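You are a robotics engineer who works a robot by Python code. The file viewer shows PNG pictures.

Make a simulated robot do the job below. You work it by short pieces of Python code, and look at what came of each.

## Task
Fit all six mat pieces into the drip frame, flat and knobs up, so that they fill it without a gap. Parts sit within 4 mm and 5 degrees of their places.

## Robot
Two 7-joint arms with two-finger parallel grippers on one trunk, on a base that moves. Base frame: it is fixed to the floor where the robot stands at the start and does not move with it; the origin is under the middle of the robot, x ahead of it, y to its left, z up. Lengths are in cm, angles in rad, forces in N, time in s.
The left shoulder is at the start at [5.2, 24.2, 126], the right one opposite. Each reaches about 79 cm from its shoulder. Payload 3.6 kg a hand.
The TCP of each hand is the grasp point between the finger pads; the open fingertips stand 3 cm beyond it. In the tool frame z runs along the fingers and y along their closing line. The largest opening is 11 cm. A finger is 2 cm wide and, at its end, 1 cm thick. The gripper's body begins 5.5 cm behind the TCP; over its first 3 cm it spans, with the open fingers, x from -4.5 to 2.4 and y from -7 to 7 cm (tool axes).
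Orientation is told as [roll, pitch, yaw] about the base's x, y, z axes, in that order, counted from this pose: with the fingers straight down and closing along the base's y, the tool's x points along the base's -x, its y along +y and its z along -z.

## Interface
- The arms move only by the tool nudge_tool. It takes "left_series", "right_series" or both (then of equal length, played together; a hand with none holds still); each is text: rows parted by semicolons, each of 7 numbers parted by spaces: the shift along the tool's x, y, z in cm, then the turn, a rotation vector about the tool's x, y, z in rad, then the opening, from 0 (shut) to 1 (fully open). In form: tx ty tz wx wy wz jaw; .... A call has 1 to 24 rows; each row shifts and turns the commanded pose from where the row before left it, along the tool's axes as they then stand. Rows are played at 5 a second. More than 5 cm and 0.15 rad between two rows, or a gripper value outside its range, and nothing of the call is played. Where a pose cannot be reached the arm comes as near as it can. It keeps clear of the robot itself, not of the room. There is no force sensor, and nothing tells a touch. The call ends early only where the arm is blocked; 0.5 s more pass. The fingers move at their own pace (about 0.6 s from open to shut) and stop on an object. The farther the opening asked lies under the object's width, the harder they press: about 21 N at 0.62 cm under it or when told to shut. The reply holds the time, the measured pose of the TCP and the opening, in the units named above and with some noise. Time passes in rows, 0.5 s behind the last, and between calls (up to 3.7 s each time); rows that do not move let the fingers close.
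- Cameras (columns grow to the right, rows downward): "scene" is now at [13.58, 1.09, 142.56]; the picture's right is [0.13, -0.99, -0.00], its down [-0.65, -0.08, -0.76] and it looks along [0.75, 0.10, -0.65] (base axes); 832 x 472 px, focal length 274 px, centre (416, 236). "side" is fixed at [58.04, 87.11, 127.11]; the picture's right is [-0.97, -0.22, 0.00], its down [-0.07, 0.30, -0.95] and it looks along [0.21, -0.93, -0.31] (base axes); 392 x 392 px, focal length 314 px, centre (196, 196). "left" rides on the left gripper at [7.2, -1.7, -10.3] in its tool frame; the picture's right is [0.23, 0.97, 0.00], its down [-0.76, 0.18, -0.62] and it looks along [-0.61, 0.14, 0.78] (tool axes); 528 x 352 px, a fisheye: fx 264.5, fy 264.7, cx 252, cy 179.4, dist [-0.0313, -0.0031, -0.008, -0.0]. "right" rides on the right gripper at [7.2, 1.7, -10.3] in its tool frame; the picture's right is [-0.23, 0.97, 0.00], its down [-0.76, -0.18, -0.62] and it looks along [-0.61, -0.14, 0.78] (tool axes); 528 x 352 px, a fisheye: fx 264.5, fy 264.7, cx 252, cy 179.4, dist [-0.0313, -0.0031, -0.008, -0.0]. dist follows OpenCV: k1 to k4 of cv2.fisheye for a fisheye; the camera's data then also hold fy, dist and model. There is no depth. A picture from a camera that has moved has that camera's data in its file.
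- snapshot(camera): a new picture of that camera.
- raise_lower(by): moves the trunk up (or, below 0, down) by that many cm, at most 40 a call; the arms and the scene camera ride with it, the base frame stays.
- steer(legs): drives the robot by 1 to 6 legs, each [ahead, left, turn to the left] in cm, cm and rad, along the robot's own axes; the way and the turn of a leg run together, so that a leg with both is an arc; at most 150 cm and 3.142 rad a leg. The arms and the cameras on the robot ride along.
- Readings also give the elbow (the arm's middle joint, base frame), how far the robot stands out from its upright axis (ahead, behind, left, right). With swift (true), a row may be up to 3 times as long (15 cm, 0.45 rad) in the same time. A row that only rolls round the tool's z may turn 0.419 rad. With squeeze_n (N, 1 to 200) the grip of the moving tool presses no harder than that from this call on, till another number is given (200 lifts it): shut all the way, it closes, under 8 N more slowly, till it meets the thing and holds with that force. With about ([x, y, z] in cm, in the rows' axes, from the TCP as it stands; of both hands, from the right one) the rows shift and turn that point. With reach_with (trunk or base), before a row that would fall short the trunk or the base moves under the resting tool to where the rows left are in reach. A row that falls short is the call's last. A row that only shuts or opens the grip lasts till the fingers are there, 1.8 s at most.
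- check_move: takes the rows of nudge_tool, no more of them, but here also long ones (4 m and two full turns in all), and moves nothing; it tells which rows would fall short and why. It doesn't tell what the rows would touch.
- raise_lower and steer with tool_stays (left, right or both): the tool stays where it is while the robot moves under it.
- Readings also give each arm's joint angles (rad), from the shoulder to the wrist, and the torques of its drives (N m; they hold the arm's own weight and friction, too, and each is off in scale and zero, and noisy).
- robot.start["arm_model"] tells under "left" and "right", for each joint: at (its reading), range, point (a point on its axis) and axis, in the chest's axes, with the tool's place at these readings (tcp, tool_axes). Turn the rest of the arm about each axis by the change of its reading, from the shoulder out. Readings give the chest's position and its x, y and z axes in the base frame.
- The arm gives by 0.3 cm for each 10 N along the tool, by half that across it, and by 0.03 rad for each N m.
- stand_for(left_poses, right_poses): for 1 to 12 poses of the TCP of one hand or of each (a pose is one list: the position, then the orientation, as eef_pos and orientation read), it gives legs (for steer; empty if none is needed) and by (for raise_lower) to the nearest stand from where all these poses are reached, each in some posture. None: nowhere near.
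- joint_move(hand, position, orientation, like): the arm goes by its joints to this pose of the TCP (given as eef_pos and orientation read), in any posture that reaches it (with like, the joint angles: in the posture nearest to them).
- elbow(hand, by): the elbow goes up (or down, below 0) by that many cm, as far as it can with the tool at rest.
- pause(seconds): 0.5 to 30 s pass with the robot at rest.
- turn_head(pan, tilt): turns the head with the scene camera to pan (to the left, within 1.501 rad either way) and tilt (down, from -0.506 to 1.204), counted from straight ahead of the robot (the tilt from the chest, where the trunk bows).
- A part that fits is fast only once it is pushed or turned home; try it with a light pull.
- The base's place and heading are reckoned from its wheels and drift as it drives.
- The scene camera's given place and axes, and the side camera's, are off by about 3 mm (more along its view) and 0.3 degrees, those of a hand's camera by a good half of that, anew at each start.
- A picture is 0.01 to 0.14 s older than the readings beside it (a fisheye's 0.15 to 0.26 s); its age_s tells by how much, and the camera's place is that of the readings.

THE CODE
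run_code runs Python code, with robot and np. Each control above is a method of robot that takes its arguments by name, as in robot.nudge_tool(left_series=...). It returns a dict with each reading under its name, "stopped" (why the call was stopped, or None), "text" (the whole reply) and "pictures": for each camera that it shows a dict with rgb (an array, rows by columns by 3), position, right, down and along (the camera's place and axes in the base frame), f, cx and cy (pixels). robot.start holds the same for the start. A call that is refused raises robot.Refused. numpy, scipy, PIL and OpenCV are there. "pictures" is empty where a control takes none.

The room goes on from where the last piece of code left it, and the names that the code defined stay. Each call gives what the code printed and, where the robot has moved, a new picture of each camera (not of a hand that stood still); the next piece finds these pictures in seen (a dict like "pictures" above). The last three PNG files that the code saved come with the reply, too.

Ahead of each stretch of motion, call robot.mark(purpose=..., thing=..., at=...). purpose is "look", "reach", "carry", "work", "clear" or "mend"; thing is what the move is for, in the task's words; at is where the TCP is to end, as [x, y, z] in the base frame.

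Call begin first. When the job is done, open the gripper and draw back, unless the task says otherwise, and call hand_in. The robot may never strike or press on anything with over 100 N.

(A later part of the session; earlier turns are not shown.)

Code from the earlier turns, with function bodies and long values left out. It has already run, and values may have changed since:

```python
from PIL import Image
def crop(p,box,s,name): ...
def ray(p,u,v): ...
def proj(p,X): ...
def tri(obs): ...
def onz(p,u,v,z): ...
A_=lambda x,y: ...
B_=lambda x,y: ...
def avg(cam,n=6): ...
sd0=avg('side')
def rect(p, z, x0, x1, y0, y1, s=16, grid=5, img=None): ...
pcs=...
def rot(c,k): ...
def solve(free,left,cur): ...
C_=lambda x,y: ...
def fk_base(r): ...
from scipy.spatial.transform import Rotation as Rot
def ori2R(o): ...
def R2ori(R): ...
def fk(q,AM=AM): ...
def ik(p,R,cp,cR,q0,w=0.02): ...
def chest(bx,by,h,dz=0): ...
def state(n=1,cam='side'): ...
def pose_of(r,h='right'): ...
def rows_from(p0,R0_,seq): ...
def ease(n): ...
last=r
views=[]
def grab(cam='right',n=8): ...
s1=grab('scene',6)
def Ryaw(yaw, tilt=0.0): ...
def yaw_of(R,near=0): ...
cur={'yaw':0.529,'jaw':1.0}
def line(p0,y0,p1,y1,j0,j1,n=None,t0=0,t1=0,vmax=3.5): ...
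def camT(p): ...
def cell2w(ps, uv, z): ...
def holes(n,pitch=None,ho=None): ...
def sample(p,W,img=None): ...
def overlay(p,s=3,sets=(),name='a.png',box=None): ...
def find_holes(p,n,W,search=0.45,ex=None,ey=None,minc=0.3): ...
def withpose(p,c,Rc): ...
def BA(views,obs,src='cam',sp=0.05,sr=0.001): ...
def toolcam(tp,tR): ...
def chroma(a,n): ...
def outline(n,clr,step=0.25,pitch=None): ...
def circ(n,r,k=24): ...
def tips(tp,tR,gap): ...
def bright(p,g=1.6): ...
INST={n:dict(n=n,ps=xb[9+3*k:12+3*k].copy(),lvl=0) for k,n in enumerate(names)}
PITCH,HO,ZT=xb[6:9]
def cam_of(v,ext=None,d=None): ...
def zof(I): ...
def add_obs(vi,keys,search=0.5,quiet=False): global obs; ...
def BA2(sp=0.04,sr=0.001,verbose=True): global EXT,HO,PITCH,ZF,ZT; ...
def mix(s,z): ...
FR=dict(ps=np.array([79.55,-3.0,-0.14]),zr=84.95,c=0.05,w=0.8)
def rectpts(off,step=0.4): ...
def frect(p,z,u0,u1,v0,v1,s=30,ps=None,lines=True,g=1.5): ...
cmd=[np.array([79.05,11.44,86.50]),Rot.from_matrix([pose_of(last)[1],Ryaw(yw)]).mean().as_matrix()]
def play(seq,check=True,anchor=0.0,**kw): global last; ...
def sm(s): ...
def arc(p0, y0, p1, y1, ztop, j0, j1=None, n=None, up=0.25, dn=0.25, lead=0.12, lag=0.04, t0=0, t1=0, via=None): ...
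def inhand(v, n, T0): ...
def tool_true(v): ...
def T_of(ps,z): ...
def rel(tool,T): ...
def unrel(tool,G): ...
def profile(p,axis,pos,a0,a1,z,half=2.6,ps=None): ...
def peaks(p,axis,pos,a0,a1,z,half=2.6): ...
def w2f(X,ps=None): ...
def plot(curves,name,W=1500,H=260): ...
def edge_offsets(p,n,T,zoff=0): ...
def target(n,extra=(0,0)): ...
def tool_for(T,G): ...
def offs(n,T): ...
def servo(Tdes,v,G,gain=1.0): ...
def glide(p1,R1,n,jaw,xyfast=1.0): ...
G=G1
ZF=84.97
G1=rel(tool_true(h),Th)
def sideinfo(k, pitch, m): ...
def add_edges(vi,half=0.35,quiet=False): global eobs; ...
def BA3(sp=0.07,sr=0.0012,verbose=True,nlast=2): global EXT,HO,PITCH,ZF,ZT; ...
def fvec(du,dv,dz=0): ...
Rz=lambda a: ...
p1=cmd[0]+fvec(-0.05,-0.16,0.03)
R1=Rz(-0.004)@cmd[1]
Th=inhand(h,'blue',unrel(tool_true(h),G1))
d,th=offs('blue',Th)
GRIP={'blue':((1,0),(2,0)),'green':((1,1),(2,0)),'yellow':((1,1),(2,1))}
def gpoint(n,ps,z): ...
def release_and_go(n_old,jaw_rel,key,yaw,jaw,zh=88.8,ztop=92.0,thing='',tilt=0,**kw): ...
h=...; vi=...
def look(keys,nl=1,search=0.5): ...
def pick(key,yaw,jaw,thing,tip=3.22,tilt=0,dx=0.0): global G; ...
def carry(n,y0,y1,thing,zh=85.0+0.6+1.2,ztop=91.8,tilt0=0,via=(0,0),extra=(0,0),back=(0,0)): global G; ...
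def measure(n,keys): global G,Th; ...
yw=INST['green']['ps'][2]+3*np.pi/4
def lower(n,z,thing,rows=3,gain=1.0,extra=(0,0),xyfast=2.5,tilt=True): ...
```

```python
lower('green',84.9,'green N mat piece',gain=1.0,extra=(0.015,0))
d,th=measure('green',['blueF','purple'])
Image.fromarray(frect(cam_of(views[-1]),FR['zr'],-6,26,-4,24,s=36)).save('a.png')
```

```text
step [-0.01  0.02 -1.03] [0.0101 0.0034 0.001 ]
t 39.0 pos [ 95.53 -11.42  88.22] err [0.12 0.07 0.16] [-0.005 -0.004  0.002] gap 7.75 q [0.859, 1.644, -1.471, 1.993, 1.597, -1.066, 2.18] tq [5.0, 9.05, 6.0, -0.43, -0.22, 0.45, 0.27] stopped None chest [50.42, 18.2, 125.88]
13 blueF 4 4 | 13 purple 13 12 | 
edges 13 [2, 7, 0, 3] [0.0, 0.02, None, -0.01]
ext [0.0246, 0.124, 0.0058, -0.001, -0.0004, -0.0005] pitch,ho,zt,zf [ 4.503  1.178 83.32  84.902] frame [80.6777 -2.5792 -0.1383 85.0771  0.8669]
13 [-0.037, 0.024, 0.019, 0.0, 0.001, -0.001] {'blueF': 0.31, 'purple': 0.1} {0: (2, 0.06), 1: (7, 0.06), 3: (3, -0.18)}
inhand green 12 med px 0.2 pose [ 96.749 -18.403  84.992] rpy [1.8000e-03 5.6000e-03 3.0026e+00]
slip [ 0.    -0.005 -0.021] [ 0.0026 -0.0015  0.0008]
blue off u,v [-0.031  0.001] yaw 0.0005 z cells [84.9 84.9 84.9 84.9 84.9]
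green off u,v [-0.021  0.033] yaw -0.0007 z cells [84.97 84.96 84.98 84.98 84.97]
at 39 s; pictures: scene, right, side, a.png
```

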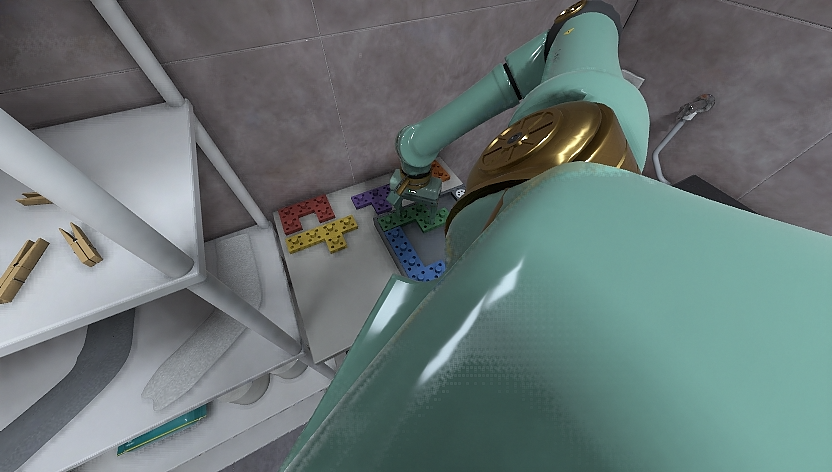

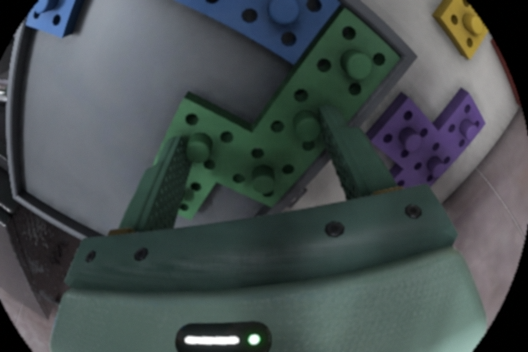

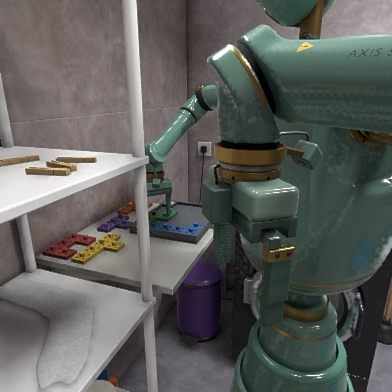

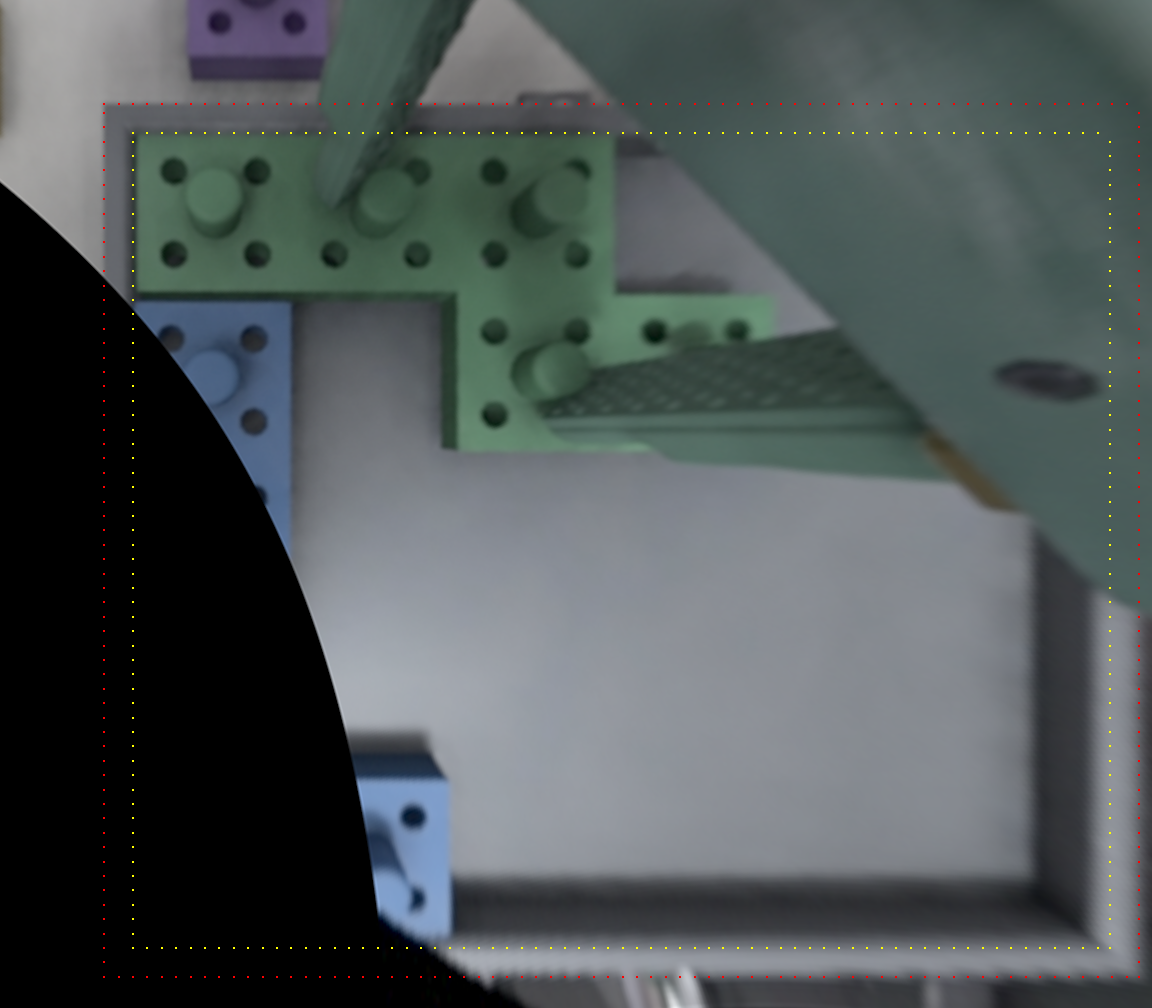

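```python
INST['greenF']=dict(n='green',ps=np.r_[Th[1][:2],Rot.from_matrix(Th[0]).as_euler('xyz')[2]],lvl=1)
for k in ('red','purple','orange','yellow'): print(k,np.round(INST[k]['ps'],3),np.round(w2f(INST[k]['ps'][:2]),2))
for vi,a0,a1 in [(0,-10,-4),(0,6,12),(11,-8,-2),(1,-8,-4)]:
    print(vi,peaks(cam_of(views[vi]),'v',38,a0,a1,82.12,2.0))
# wall: upright tile joint seen from several places
pts=[]
def vline(p,uv1,uv2):
    a,b=ray(p,*uv1),ray(p,*uv2); d=(a+b)[:2]; return p['position'][:2],d/np.linalg.norm(d)
L=[vline(cam_of(views[11]),(1420/3,495/3),(1560/3,690/3)),vline(cam_of(views[5]),(70/3,585/3),(10/3,675/3)),vline(s1,(330,90),(345,160))]
def meet(L):
    A=sum(np.eye(2)-np.outer(d,d) for c,d in L); b=sum((np.eye(2)-np.outer(d,d))@c for c,d in L); return np.linalg.solve(A,b)
print('joint',meet(L),w2f(meet(L)),w2f(meet(L[:2])))
L=[vline(cam_of(views[1]),(110/2,335/2),(30/2,470/2)),vline(s1,(235,178),(258,215)),vline(sd0,(25/3,100+80/3),(85/3,100+470/3))]
print('far pole',meet(L),w2f(meet(L)))
GRIP['red']=((0,0),(2,0)); GRIP['purple']=((1,1),(1,0)); GRIP['orange']=((1,1),(2,0))
def chk(poses):
    seq=[]; y0=cur['yaw']; p0=cmd[0]
    for p,y in poses:
        k=int(np.ceil(abs(y-y0)/1.2+1e-6))
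        for s in np.arange(1,k+1)/k: seq.append((p0+(np.array(p)-p0)*s,Ryaw(y0+(y-y0)*s),0.8))
        p0,y0=np.array(p),y
    return robot.check_move(right_series=rows_from(cmd[0],cmd[1],seq))['text']
print(chk([(gpoint('red',INST['red']['ps'],91),-0.14),(gpoint('red',INST['red']['ps'],86.5),-0.14),(gpoint('red',target('red'),91.8),-1.71),(gpoint('red',target('red'),88),-1.71)]))
print(last['text'])
```

```text
red [113.908  15.83   -0.14 ] [-22.81  30.38]
purple [106.865  -2.892  -0.138] [-3.3  25.98]
orange [107.594 -19.665  -0.113] [13.21 29.01]
yellow [103.226  17.567  -0.139] [-23.06  19.56]
0 [(36.56, -16), (38.02, -31)]
0 [(38.06, -59), (38.72, 21)]
11 [(38.08, -106), (39.08, 19)]
1 [(37.96, -92), (38.72, 36)]
joint [120.185616   -5.4749038] [-2.57695202 39.53003125] [-2.37878146 38.58845133]
far pole [120.25796582  21.56750621] [-29.37127223  35.87468203]
every row is in reach
time_s: 39.0
left_eef_pos: [60.28, 56.02, 109.06]
left_orientation: [-0.001, -0.001, 0.53]
left_finger_gap: 11.01
left_joint angles: [1.728, 1.279, -1.539, 2.445, 2.306, -1.977, 1.819]
left_joint torques: [4.69, 0.79, 7.23, -0.68, 0.02, 0.09, -0.16]
left_elbow: [35.71, 70.89, 126.6]
right_eef_pos: [95.53, -11.42, 88.22]
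right_orientation: [-0.001, 0.012, -0.928]
right_finger_gap: 7.75
right_joint angles: [0.859, 1.644, -1.471, 1.993, 1.597, -1.066, 2.18]
right_joint torques: [5.0, 9.05, 6.0, -0.43, -0.22, 0.45, 0.27]
right_elbow: [80.81, -28.21, 125.5]
right joints allow a turn about the tool's z of: [0.698, -5.061]
trunk travel left (down, up): [-37.5, 38.8]
robot x, y, heading: [47.6, 16.33, 0.525]
stands out: [36.4, 28.2, 59.4, 61.5]
chest position: [50.42, 18.2, 125.88]
chest axes: [[0.8597, 0.5027, -0.0909], [-0.5048, 0.8632, -0.0004], [0.0782, 0.0462, 0.9959]]
head pan, tilt: [-1.148, 0.948]
at 39 s; pictures: scene, side
```

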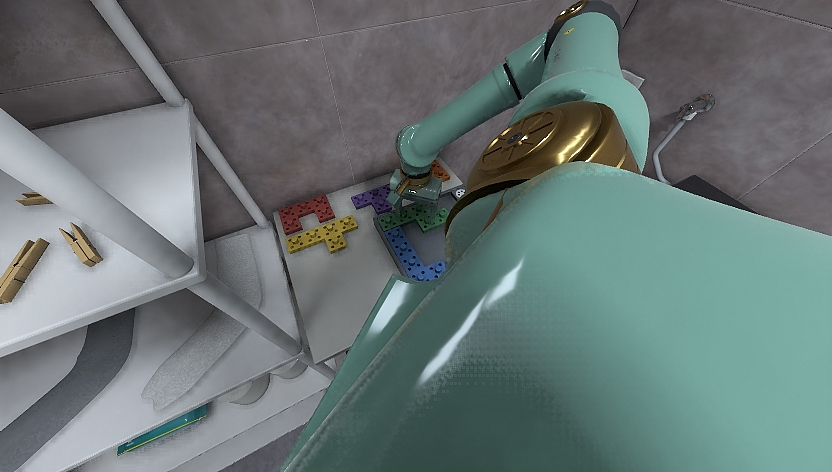

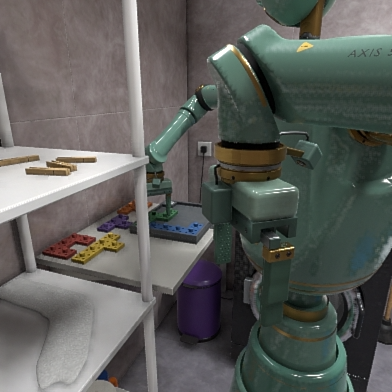

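```python
yw=INST['red']['ps'][2]
release_and_go('green N mat piece',0.78,'red',yw,1.0,zh=88.4,thing='red U mat piece',via=(-2.0,-1.0))
h=look(['red','yellow','purple'])
pa,Ra=tool_true(h); print(pa-gpoint('red',INST['red']['ps'],88.4))
overlay(bright(cam_of(h)),3,[(cell2w(INST['red']['ps'],circ('red',0.72),ZT+1.0),(255,255,255))],'a.png')
```

```text
t 40.2 pos [ 95.41 -11.59  89.71] err [-0.   -0.1   0.05] [-0.005 -0.005  0.002] gap 8.56 q [0.869, 1.679, -1.447, 2.025, 1.63, -1.1, 2.18] tq [4.99, 8.26, 5.82, -0.15, 0.2, 0.26, 0.07] stopped None chest [50.45, 18.18, 125.88]
14
t 43.6 pos [113.33  11.33  88.45] err [ 0.05 -0.04  0.05] [-0.003  0.001  0.003] gap 10.78 q [1.182, 0.773, -1.347, 1.114, 1.782, -1.576, 1.466] tq [15.2, 3.03, 6.59, 0.41, 0.17, 0.25, 0.07] stopped None chest [50.42, 18.13, 126.13]
14 red 20 13 | 14 yellow 14 12 | 14 purple 15 12 | 
edges 14 [0, 0, 0, 0] [None, None, None, None]
ext [0.0511, 0.1255, 0.0141, -0.0003, -0.0017, 0.0007] pitch,ho,zt,zf [ 4.496  1.176 83.323 84.929] frame [80.6816 -2.5867 -0.1396 85.0843  0.8769]
14 [-0.0, 0.091, 0.043, 0.001, -0.0, -0.005] {'red': 0.33, 'yellow': 0.34, 'purple': 0.18} {}
[0.11527105 0.07905773 0.09240453]
at 44 s; pictures: scene, right, side, a.png
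```

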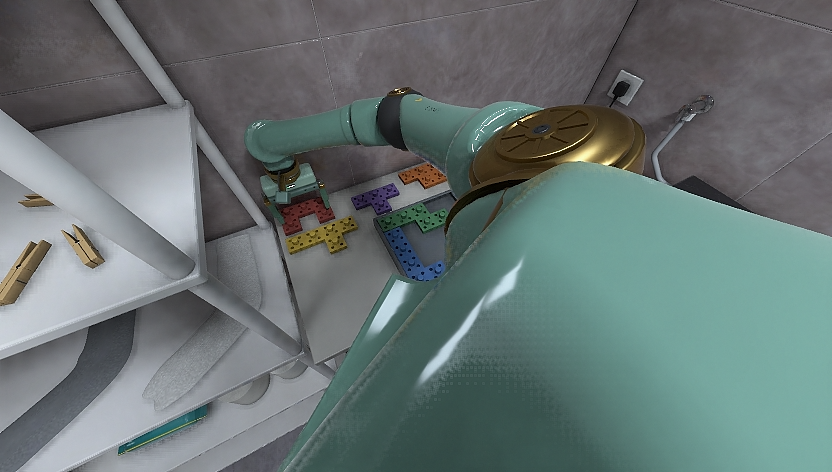

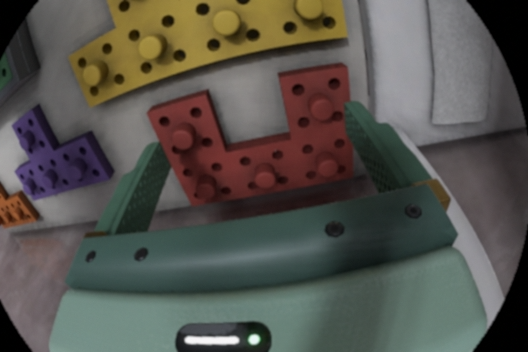

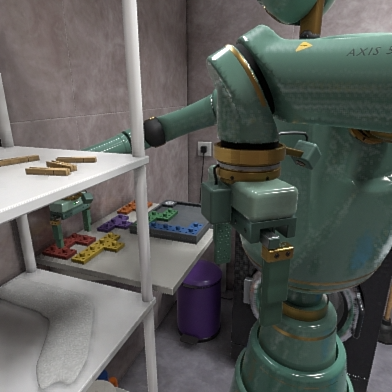

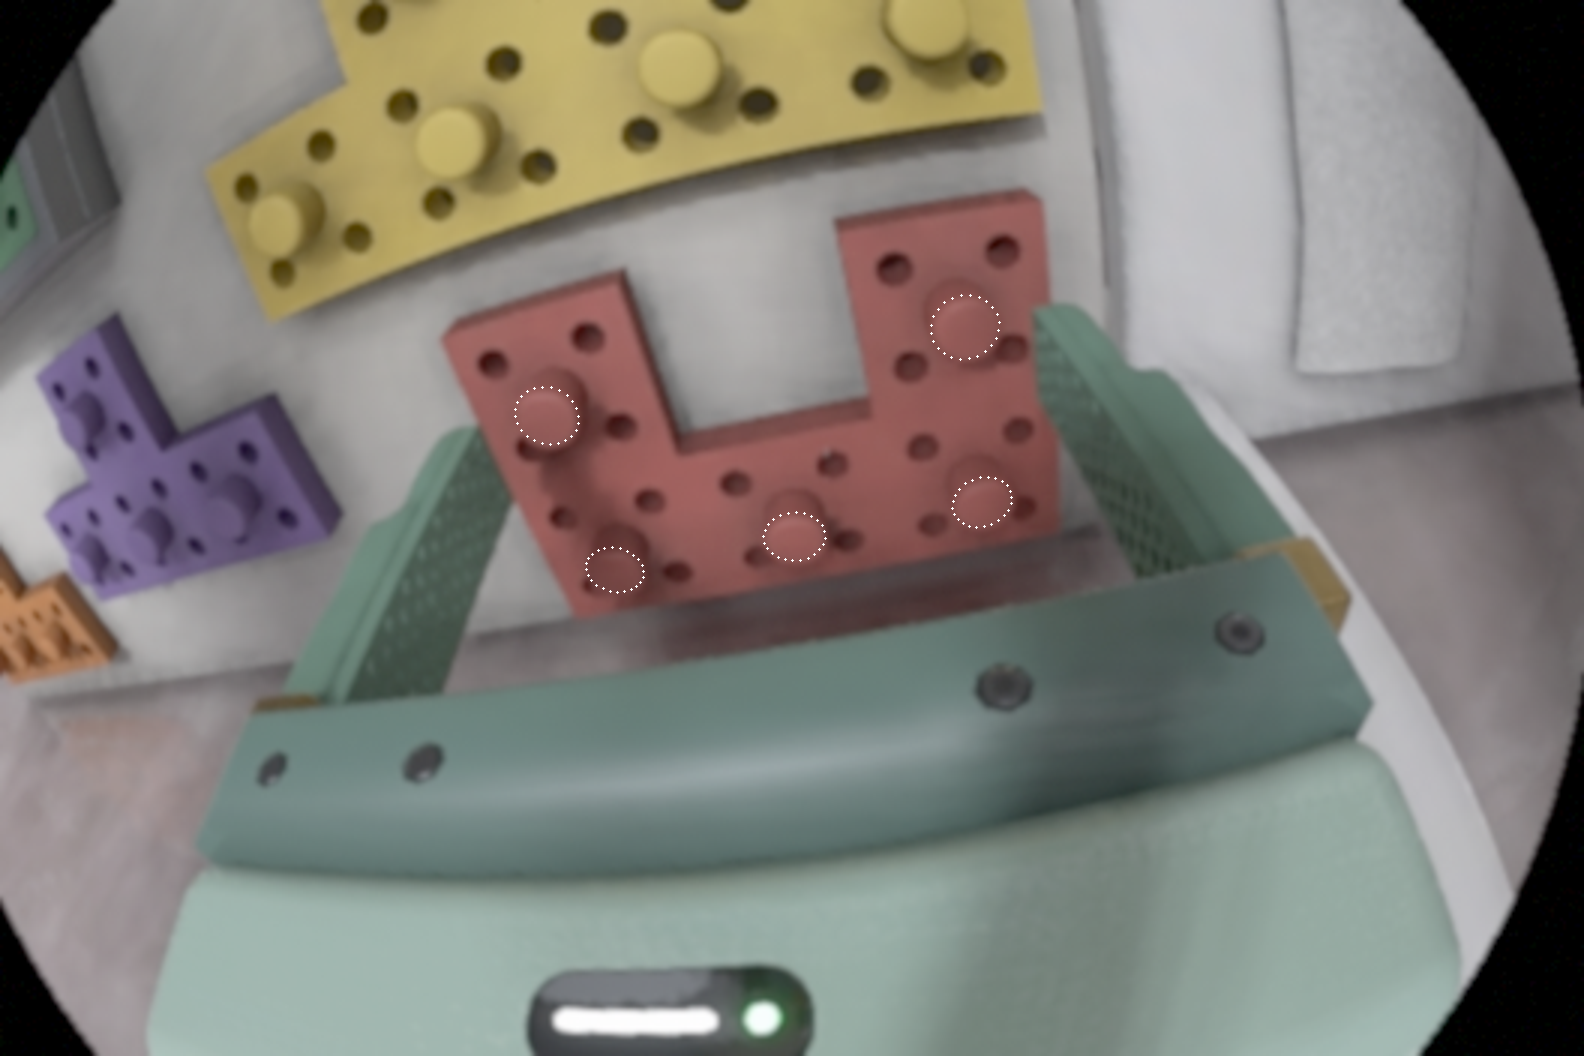

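```python
def pairmid(n,key):
    h=grab(); T=inhand(h,n,T_of(INST[key]['ps'],ZT)); Gt=rel(tool_true(h),T); m=np.mean(GRIP[n],0)*PITCH
    mid=Gt[0]@np.array([m[1],-m[0],0])+Gt[1]; print('pair middle in tool',np.round(mid,2)); return mid,Gt
pa,Ra=tool_true(views[-1]); Rd=Ryaw(INST['red']['ps'][2]); g=gpoint('red',INST['red']['ps'],87.6)
p1=g+(cmd[0]-pa); R1=Rot.from_rotvec(Rot.from_matrix(cmd[1]@Ra.T).as_rotvec()).as_matrix()@Rd
robot.mark(purpose='reach',thing='red U mat piece',at=list(np.round(p1-[0,0,1.1],2)))
play(glide(p1,R1,2,1.0,2))
mid,Gt=pairmid('red','red')
```

```text
t 44.4 pos [113.29  11.32  87.48] err [ 0.11  0.04 -0.04] [-0.005  0.001 -0.003] gap 10.78 q [1.166, 0.763, -1.346, 1.093, 1.768, -1.553, 1.449] tq [15.51, 4.06, 6.25, 0.86, 0.13, 0.27, 0.13] stopped None chest [50.42, 18.13, 126.13]
inhand red 11 med px 0.08 pose [113.788  15.818  83.368] rpy [ 0.0059 -0.0075 -0.1357]
pair middle in tool [0.11 0.04 4.14]
at 44 s; pictures: scene, right, side
```

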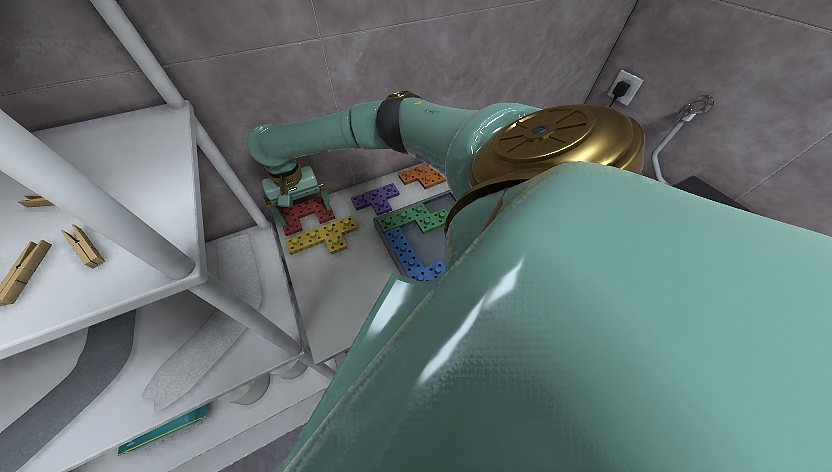

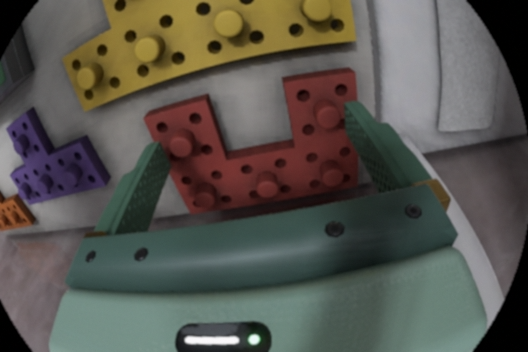

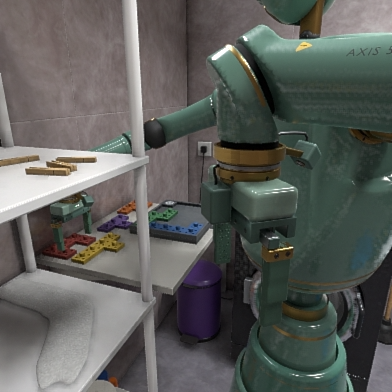

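```python
p1=cmd[0]+cmd[1]@np.array([0.08,0.05,0])+[0,0,-0.96]
play(glide(p1,cmd[1],3,1.0,3),check=False)
mid,Gt=pairmid('red','red')
if 3.02<mid[2]<3.35 and abs(mid[1])<0.3:
    play([(cmd[0].copy(),cmd[1],0.0)],check=False); G=Gt
    if 10.1<last['right_finger_gap']<10.55:
        if carry('red',-0.14,-1.71,'red U mat piece',back=fvec(0.5,-3.0)[:2],ztop=92.0,via=(-1.0,0)):
            measure('red',['greenF','blueF','purple','orange'])
            Image.fromarray(bright(views[-1])['rgb']).resize((1584,1056),Image.BICUBIC).save('a.png')
```

```text
t 45.8 pos [113.29  11.31  86.61] err [ 0.18 -0.03  0.05] [-0.005  0.001 -0.003] gap 10.78 q [1.152, 0.752, -1.346, 1.079, 1.752, -1.534, 1.44] tq [14.98, 4.0, 6.07, 0.81, 0.11, 0.25, 0.11] stopped None chest [50.42, 18.13, 126.13]
inhand red 11 med px 0.11 pose [113.866  15.689  83.388] rpy [ 0.0053 -0.0071 -0.1374]
pair middle in tool [ 0.03 -0.07  3.25]
t 46.5 pos [113.27  11.27  86.58] err [ 0.16 -0.07  0.02] [-0.004 -0.001 -0.003] gap 10.4 q [1.15, 0.754, -1.344, 1.082, 1.751, -1.531, 1.438] tq [15.74, 3.42, 5.98, 0.67, 0.09, 0.32, 0.13] stopped None chest [50.4, 18.14, 126.13]
inhand red 11 med px 0.12 pose [113.99   15.68   83.317] rpy [ 0.0053 -0.0052 -0.1394]
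19
t 50.8 pos [ 92.21 -17.67  90.1 ] err [-0.06  0.11  0.01] [-0.002  0.002  0.002] gap 10.4 q [0.967, 1.829, -1.67, 2.03, 1.611, -0.949, 2.759] tq [2.6, 9.04, 5.64, -0.31, 0.19, 0.31, 0.13] stopped None chest [50.3, 18.03, 126.57]
15 greenF 12 9 | 15 blueF 7 7 | 15 purple 2 2 | 15 orange 15 13 | 
edges 15 [0, 0, 3, 1] [None, None, 0.01, 0.02]
ext [0.0579, 0.1228, 0.0159, -0.0003, -0.0019, 0.0009] pitch,ho,zt,zf [ 4.494  1.176 83.325 84.916] frame [80.6801 -2.5869 -0.1399 85.0796  0.8822]
15 [0.055, -0.016, 0.053, 0.0, -0.0, 0.002] {'greenF': 0.31, 'blueF': 0.13, 'purple': 0.09, 'orange': 0.09} {2: (3, 0.08), 3: (1, 0.33)}
inhand red 15 med px 0.14 pose [ 96.657 -18.436  86.788] rpy [-0.0055 -0.0054 -1.7064]
slip [-0.063 -0.008  0.067] [ 0.004  -0.0037  0.0001]
green off u,v [-0.032  0.082] yaw -0.0027 z cells [84.92 84.92 84.92 84.92 84.92]
blue off u,v [-0.051  0.016] yaw -0.0 z cells [84.92 84.92 84.92 84.92 84.92]
red off u,v [-0.027  0.007] yaw 0.0043 z cells [86.79 86.81 86.84 86.86 86.84]
at 51 s; pictures: scene, right, side, a.png
```

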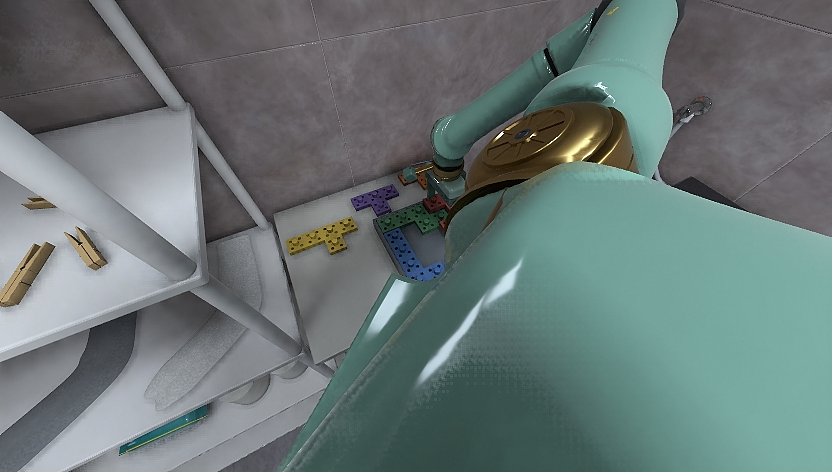

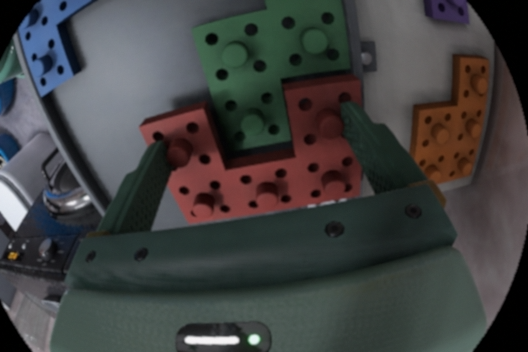

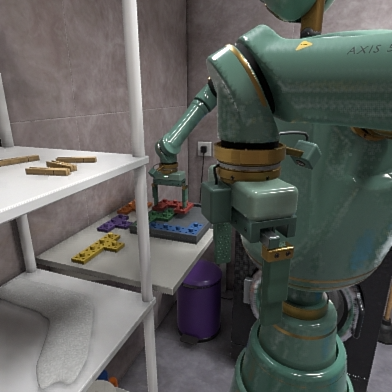

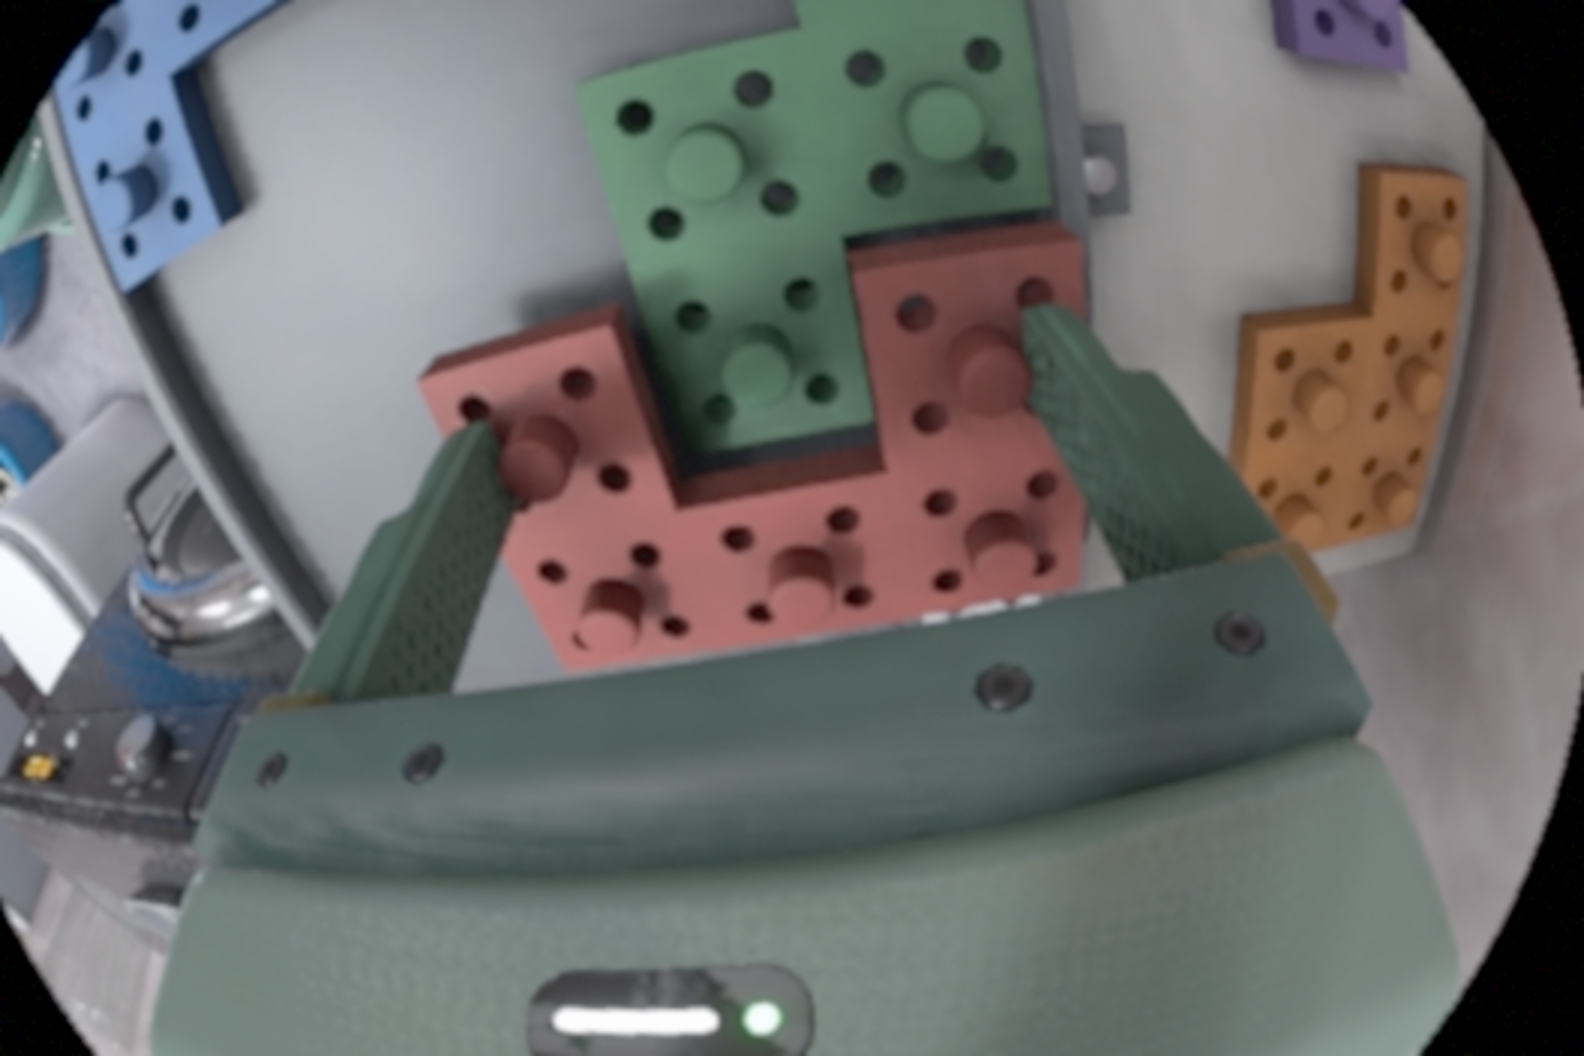

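```python
lower('red',85.85,'red U mat piece',extra=(-0.02,0.02),gain=1.0)
d,th=measure('red',['greenF','blueF','orange'])
Image.fromarray(frect(cam_of(views[-1]),FR['zr'],2,28,-4,24,s=40)).save('a.png')
```

```text
step [ 0.   -0.03 -0.96] [ 0.0046 -0.0062 -0.0042]
t 51.6 pos [ 92.3  -17.8   89.17] err [ 0.04 -0.03  0.04] [-0.002 -0.008 -0.   ] gap 10.4 q [0.958, 1.813, -1.691, 2.018, 1.569, -0.904, 2.772] tq [2.2, 8.91, 4.81, -0.06, 0.1, 0.15, 0.15] stopped None chest [50.31, 18.06, 126.57]
16 greenF 12 10 | 16 blueF 7 7 | 16 orange 15 14 | 
edges 16 [0, 0, 4, 3] [None, None, -0.04, -0.01]
ext [0.058, 0.1276, 0.0084, -0.0005, -0.002, 0.0006] pitch,ho,zt,zf [ 4.495  1.176 83.322 84.899] frame [80.6823 -2.5868 -0.1396 85.0711  0.8794]
16 [-0.017, -0.01, 0.218, 0.0, 0.002, -0.001] {'greenF': 0.33, 'blueF': 0.15, 'orange': 0.11} {2: (4, -0.07), 3: (3, -0.19)}
inhand red 14 med px 0.14 pose [ 96.664 -18.609  86.045] rpy [ 3.800e-03 -1.500e-03 -1.717e+00]
slip [-0.027  0.001  0.041] [ 0.0033 -0.0016  0.0015]
green off u,v [-0.03   0.074] yaw -0.0018 z cells [84.9 84.9 84.9 84.9 84.9]
blue off u,v [-0.045  0.013] yaw 0.0002 z cells [84.9 84.9 84.9 84.9 84.9]
red off u,v [ 0.096 -0.002] yaw -0.0065 z cells [86.04 86.05 86.03 86.02 86.01]
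at 52 s; pictures: scene, right, side, a.png
```

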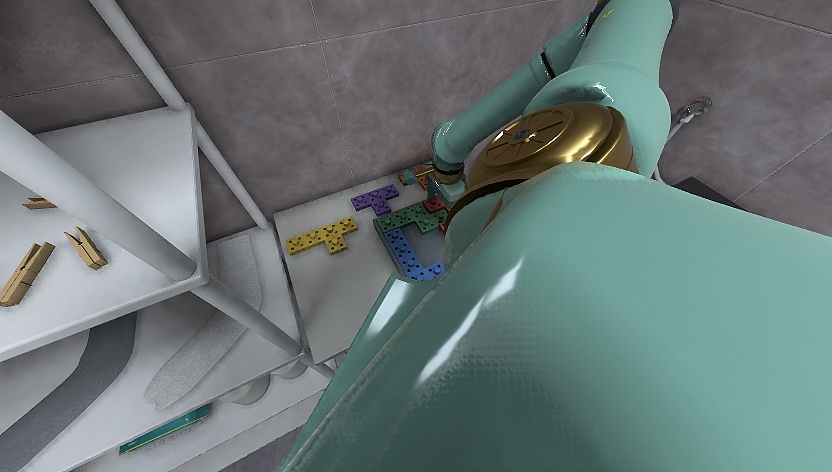

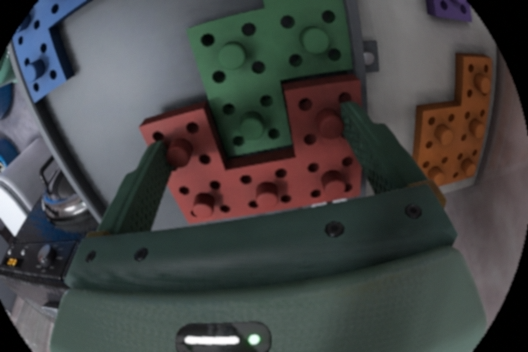

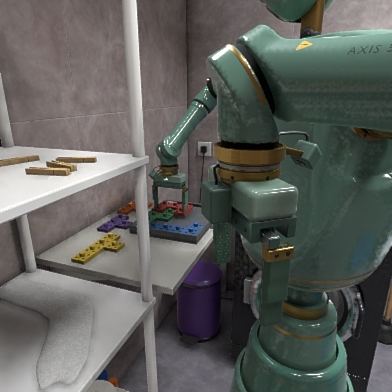

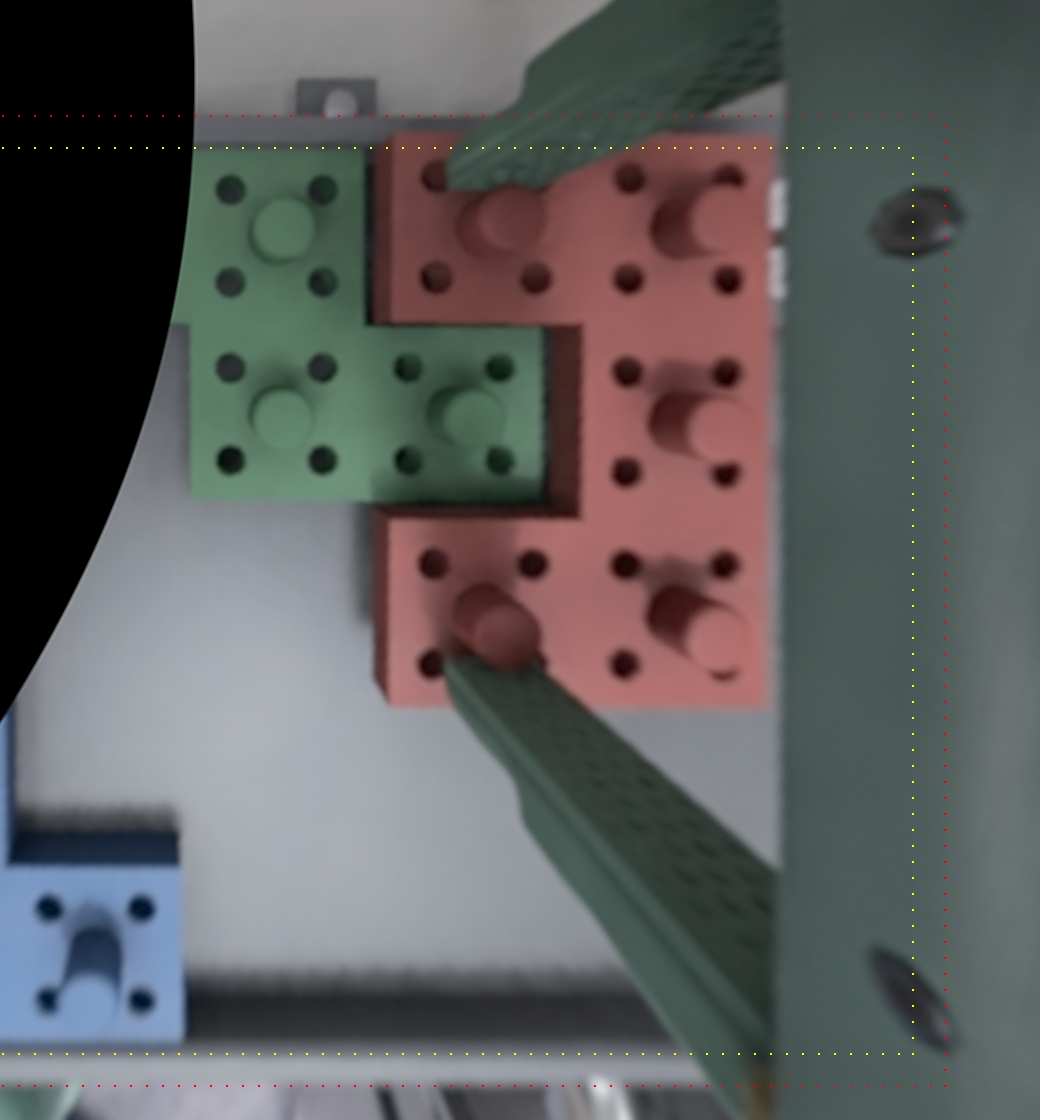

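```python
lower('red',85.5,'red U mat piece',extra=(-0.01,0.03),gain=1.0,rows=2,xyfast=2)
d,th=measure('red',['greenF','blueF','orange'])
if np.mean((np.c_[np.array(pcs['red'])[:,1],-np.array(pcs['red'])[:,0],np.zeros(5)]*PITCH@Th[0].T+Th[1])[:,2])<85.72:
    lower('red',84.9,'red U mat piece',extra=(-0.01,0.03),gain=1.0,rows=2,xyfast=2)
    d,th=measure('red',['greenF','blueF','orange'])
Image.fromarray(frect(cam_of(views[-1]),FR['zr'],2,28,-4,24,s=40)).save('a.png')
```

```text
step [ 0.04  0.1  -0.53] [0.0021 0.0036 0.0065]
t 52.4 pos [ 92.46 -17.7   88.7 ] err [ 0.16 -0.02  0.1 ] [-0.003  0.002 -0.006] gap 10.4 q [0.951, 1.792, -1.695, 1.995, 1.581, -0.902, 2.763] tq [3.34, 8.28, 5.81, 0.05, 0.15, 0.25, 0.13] stopped None chest [50.28, 18.05, 126.57]
17 greenF 12 12 | 17 blueF 7 7 | 17 orange 15 14 | 
edges 17 [0, 0, 4, 3] [None, None, 0.0, -0.0]
ext [0.0529, 0.1261, 0.0096, -0.0005, -0.0019, 0.0003] pitch,ho,zt,zf [ 4.496  1.176 83.321 84.896] frame [80.6895 -2.5936 -0.1394 85.0667  0.8815]
17 [-0.091, 0.032, -0.048, 0.0, 0.001, 0.001] {'greenF': 0.27, 'blueF': 0.16, 'orange': 0.09} {2: (4, 0.02), 3: (3, -0.03)}
inhand red 14 med px 0.16 pose [ 96.726 -18.453  85.24 ] rpy [-0.0097 -0.0057 -1.7143]
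slip [ 0.    -0.002  0.007] [ 0.0003 -0.0035  0.    ]
green off u,v [-0.031  0.077] yaw -0.0026 z cells [84.9 84.9 84.9 84.9 84.9]
blue off u,v [-0.048  0.011] yaw -0.0 z cells [84.9 84.9 84.9 84.9 84.9]
red off u,v [-0.06   0.029] yaw -0.0041 z cells [85.24 85.27 85.31 85.35 85.33]
step [-0.05 -0.06 -0.38] [ 0.0043 -0.0104  0.0041]
t 53.2 pos [ 92.28 -17.73  88.34] err [0.03 0.01 0.12] [-0.004  0.002 -0.004] gap 10.4 q [0.948, 1.789, -1.705, 1.997, 1.55, -0.873, 2.768] tq [2.97, 9.17, 5.66, 0.07, -0.12, 0.48, 0.07] stopped None chest [50.31, 18.05, 126.57]
18 greenF 12 11 | 18 blueF 7 6 | 18 orange 15 13 | 
edges 18 [0, 0, 4, 3] [None, None, 0.03, -0.0]
ext [0.0462, 0.1249, 0.0083, -0.0004, -0.0017, 0.0006] pitch,ho,zt,zf [ 4.496  1.176 83.32  84.895] frame [80.6882 -2.5939 -0.1397 85.0694  0.8825]
18 [-0.014, 0.058, -0.031, -0.001, -0.004, 0.0] {'greenF': 0.32, 'blueF': 0.15, 'orange': 0.12} {2: (4, 0.26), 3: (3, -0.03)}
inhand red 15 med px 0.15 pose [ 96.729 -18.414  84.997] rpy [ 7.6000e-03 -2.0000e-04 -1.7076e+00]
slip [ 0.022 -0.003 -0.039] [-0.0022  0.0009 -0.0012]
green off u,v [-0.031  0.08 ] yaw -0.0016 z cells [84.9 84.9 84.9 84.9 84.9]
blue off u,v [-0.045  0.006] yaw 0.0001 z cells [84.9 84.9 84.9 84.9 84.9]
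red off u,v [-0.073  0.051] yaw 0.0029 z cells [85.   85.   84.96 84.93 84.93]
at 53 s; pictures: scene, right, side, a.png
```

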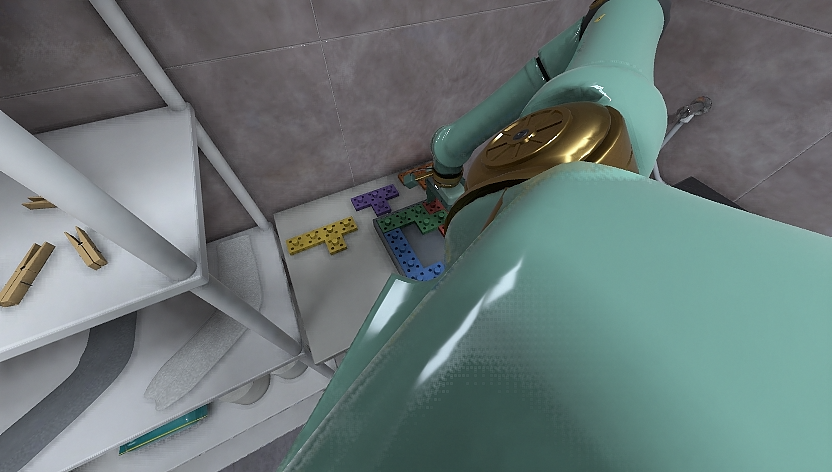

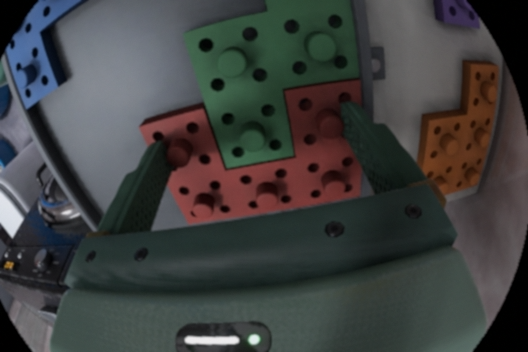

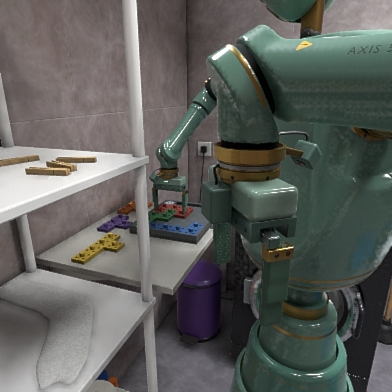

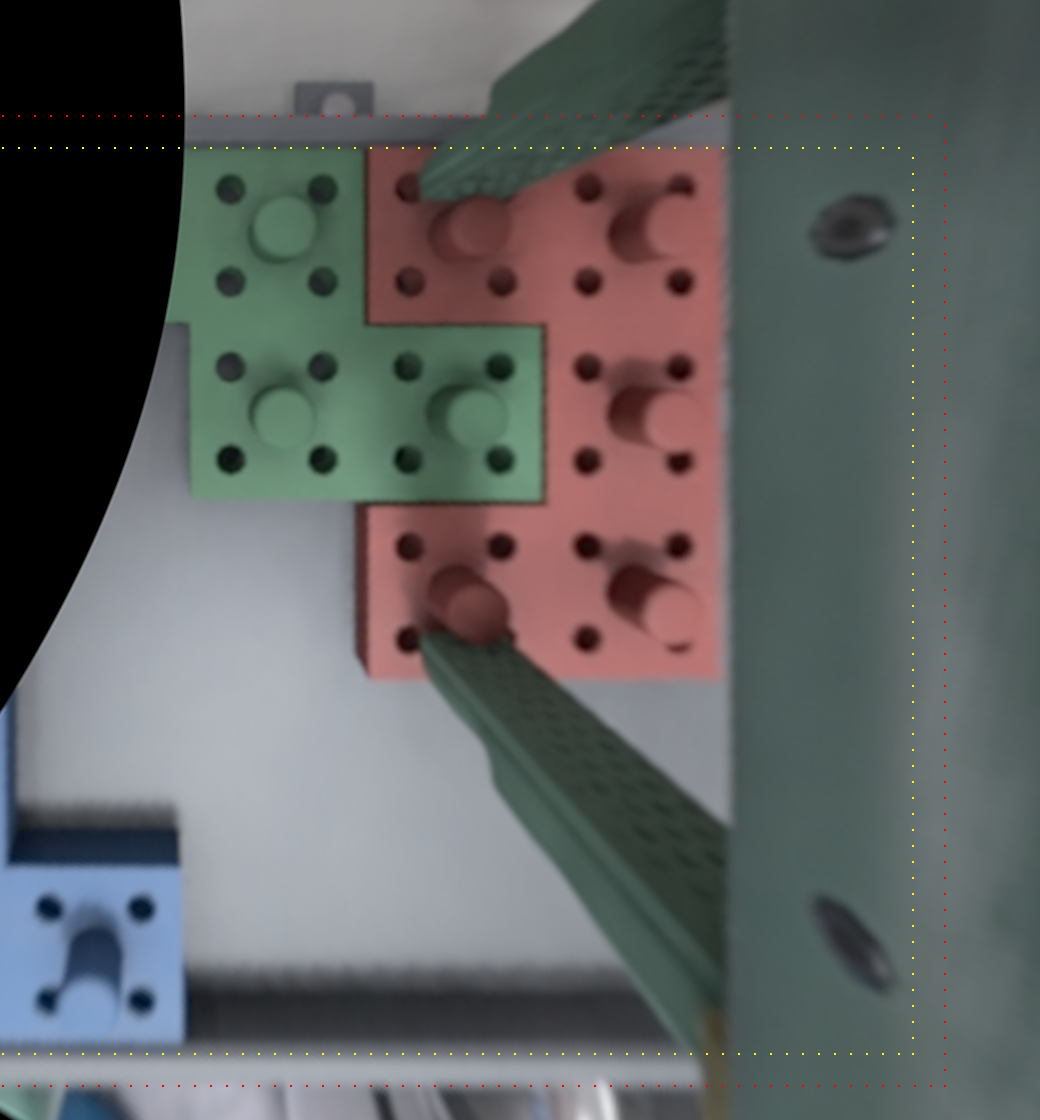

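```python
INST['redF']=dict(n='red',ps=np.r_[Th[1][:2],Rot.from_matrix(Th[0]).as_euler('xyz')[2]],lvl=1)
yw=INST['yellow']['ps'][2]
print(chk([(gpoint('yellow',INST['yellow']['ps'],91),-0.14),(gpoint('yellow',INST['yellow']['ps'],86.5),-0.14),(gpoint('yellow',target('yellow'),91.8),-1.71),(gpoint('yellow',target('yellow'),88),-1.71)]))
release_and_go('red U mat piece',1.0,'yellow',yw,0.64,zh=88.6,thing='yellow Y mat piece')
h=look(['yellow','purple','greenF'])
pa,Ra=tool_true(h); print(pa-gpoint('yellow',INST['yellow']['ps'],88.6))
overlay(bright(cam_of(h)),3,[(cell2w(INST['yellow']['ps'],circ('yellow',0.72),ZT+1.0),(255,0,0))],'a.png')
```

```text
every row is in reach
t 54.4 pos [ 92.42 -17.8   89.94] err [ 0.17 -0.06  0.12] [-0.004  0.    -0.004] gap 10.99 q [0.951, 1.827, -1.669, 2.03, 1.592, -0.916, 2.758] tq [2.67, 8.15, 5.22, -0.41, 0.21, 0.34, 0.05] stopped None chest [50.32, 18.05, 126.57]
14
t 57.7 pos [106.76  10.23  88.57] err [ 0.04  0.02 -0.03] [0.    0.001 0.001] gap 7.0 q [1.136, 0.944, -1.41, 1.497, 1.731, -1.531, 1.684] tq [13.65, 3.85, 7.03, 0.95, 0.14, 0.26, 0.13] stopped None chest [50.38, 17.96, 126.49]
19 yellow 19 16 | 19 purple 11 11 | 19 greenF 7 5 | 
edges 19 [4, 0, 0, 4] [0.02, None, None, 0.03]
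ext [0.0429, 0.1316, 0.0199, -0.0001, -0.0014, 0.0] pitch,ho,zt,zf [ 4.493  1.176 83.321 84.903] frame [80.6918 -2.6114 -0.1392 85.0413  0.909 ]
19 [0.034, -0.135, -0.016, -0.0, -0.0, 0.001] {'yellow': 0.31, 'purple': 0.12, 'greenF': 0.32} {0: (4, 0.23), 3: (4, 0.3)}
[ 0.09850641 -0.12599844 -0.04179671]
at 58 s; pictures: scene, right, side, a.png
```

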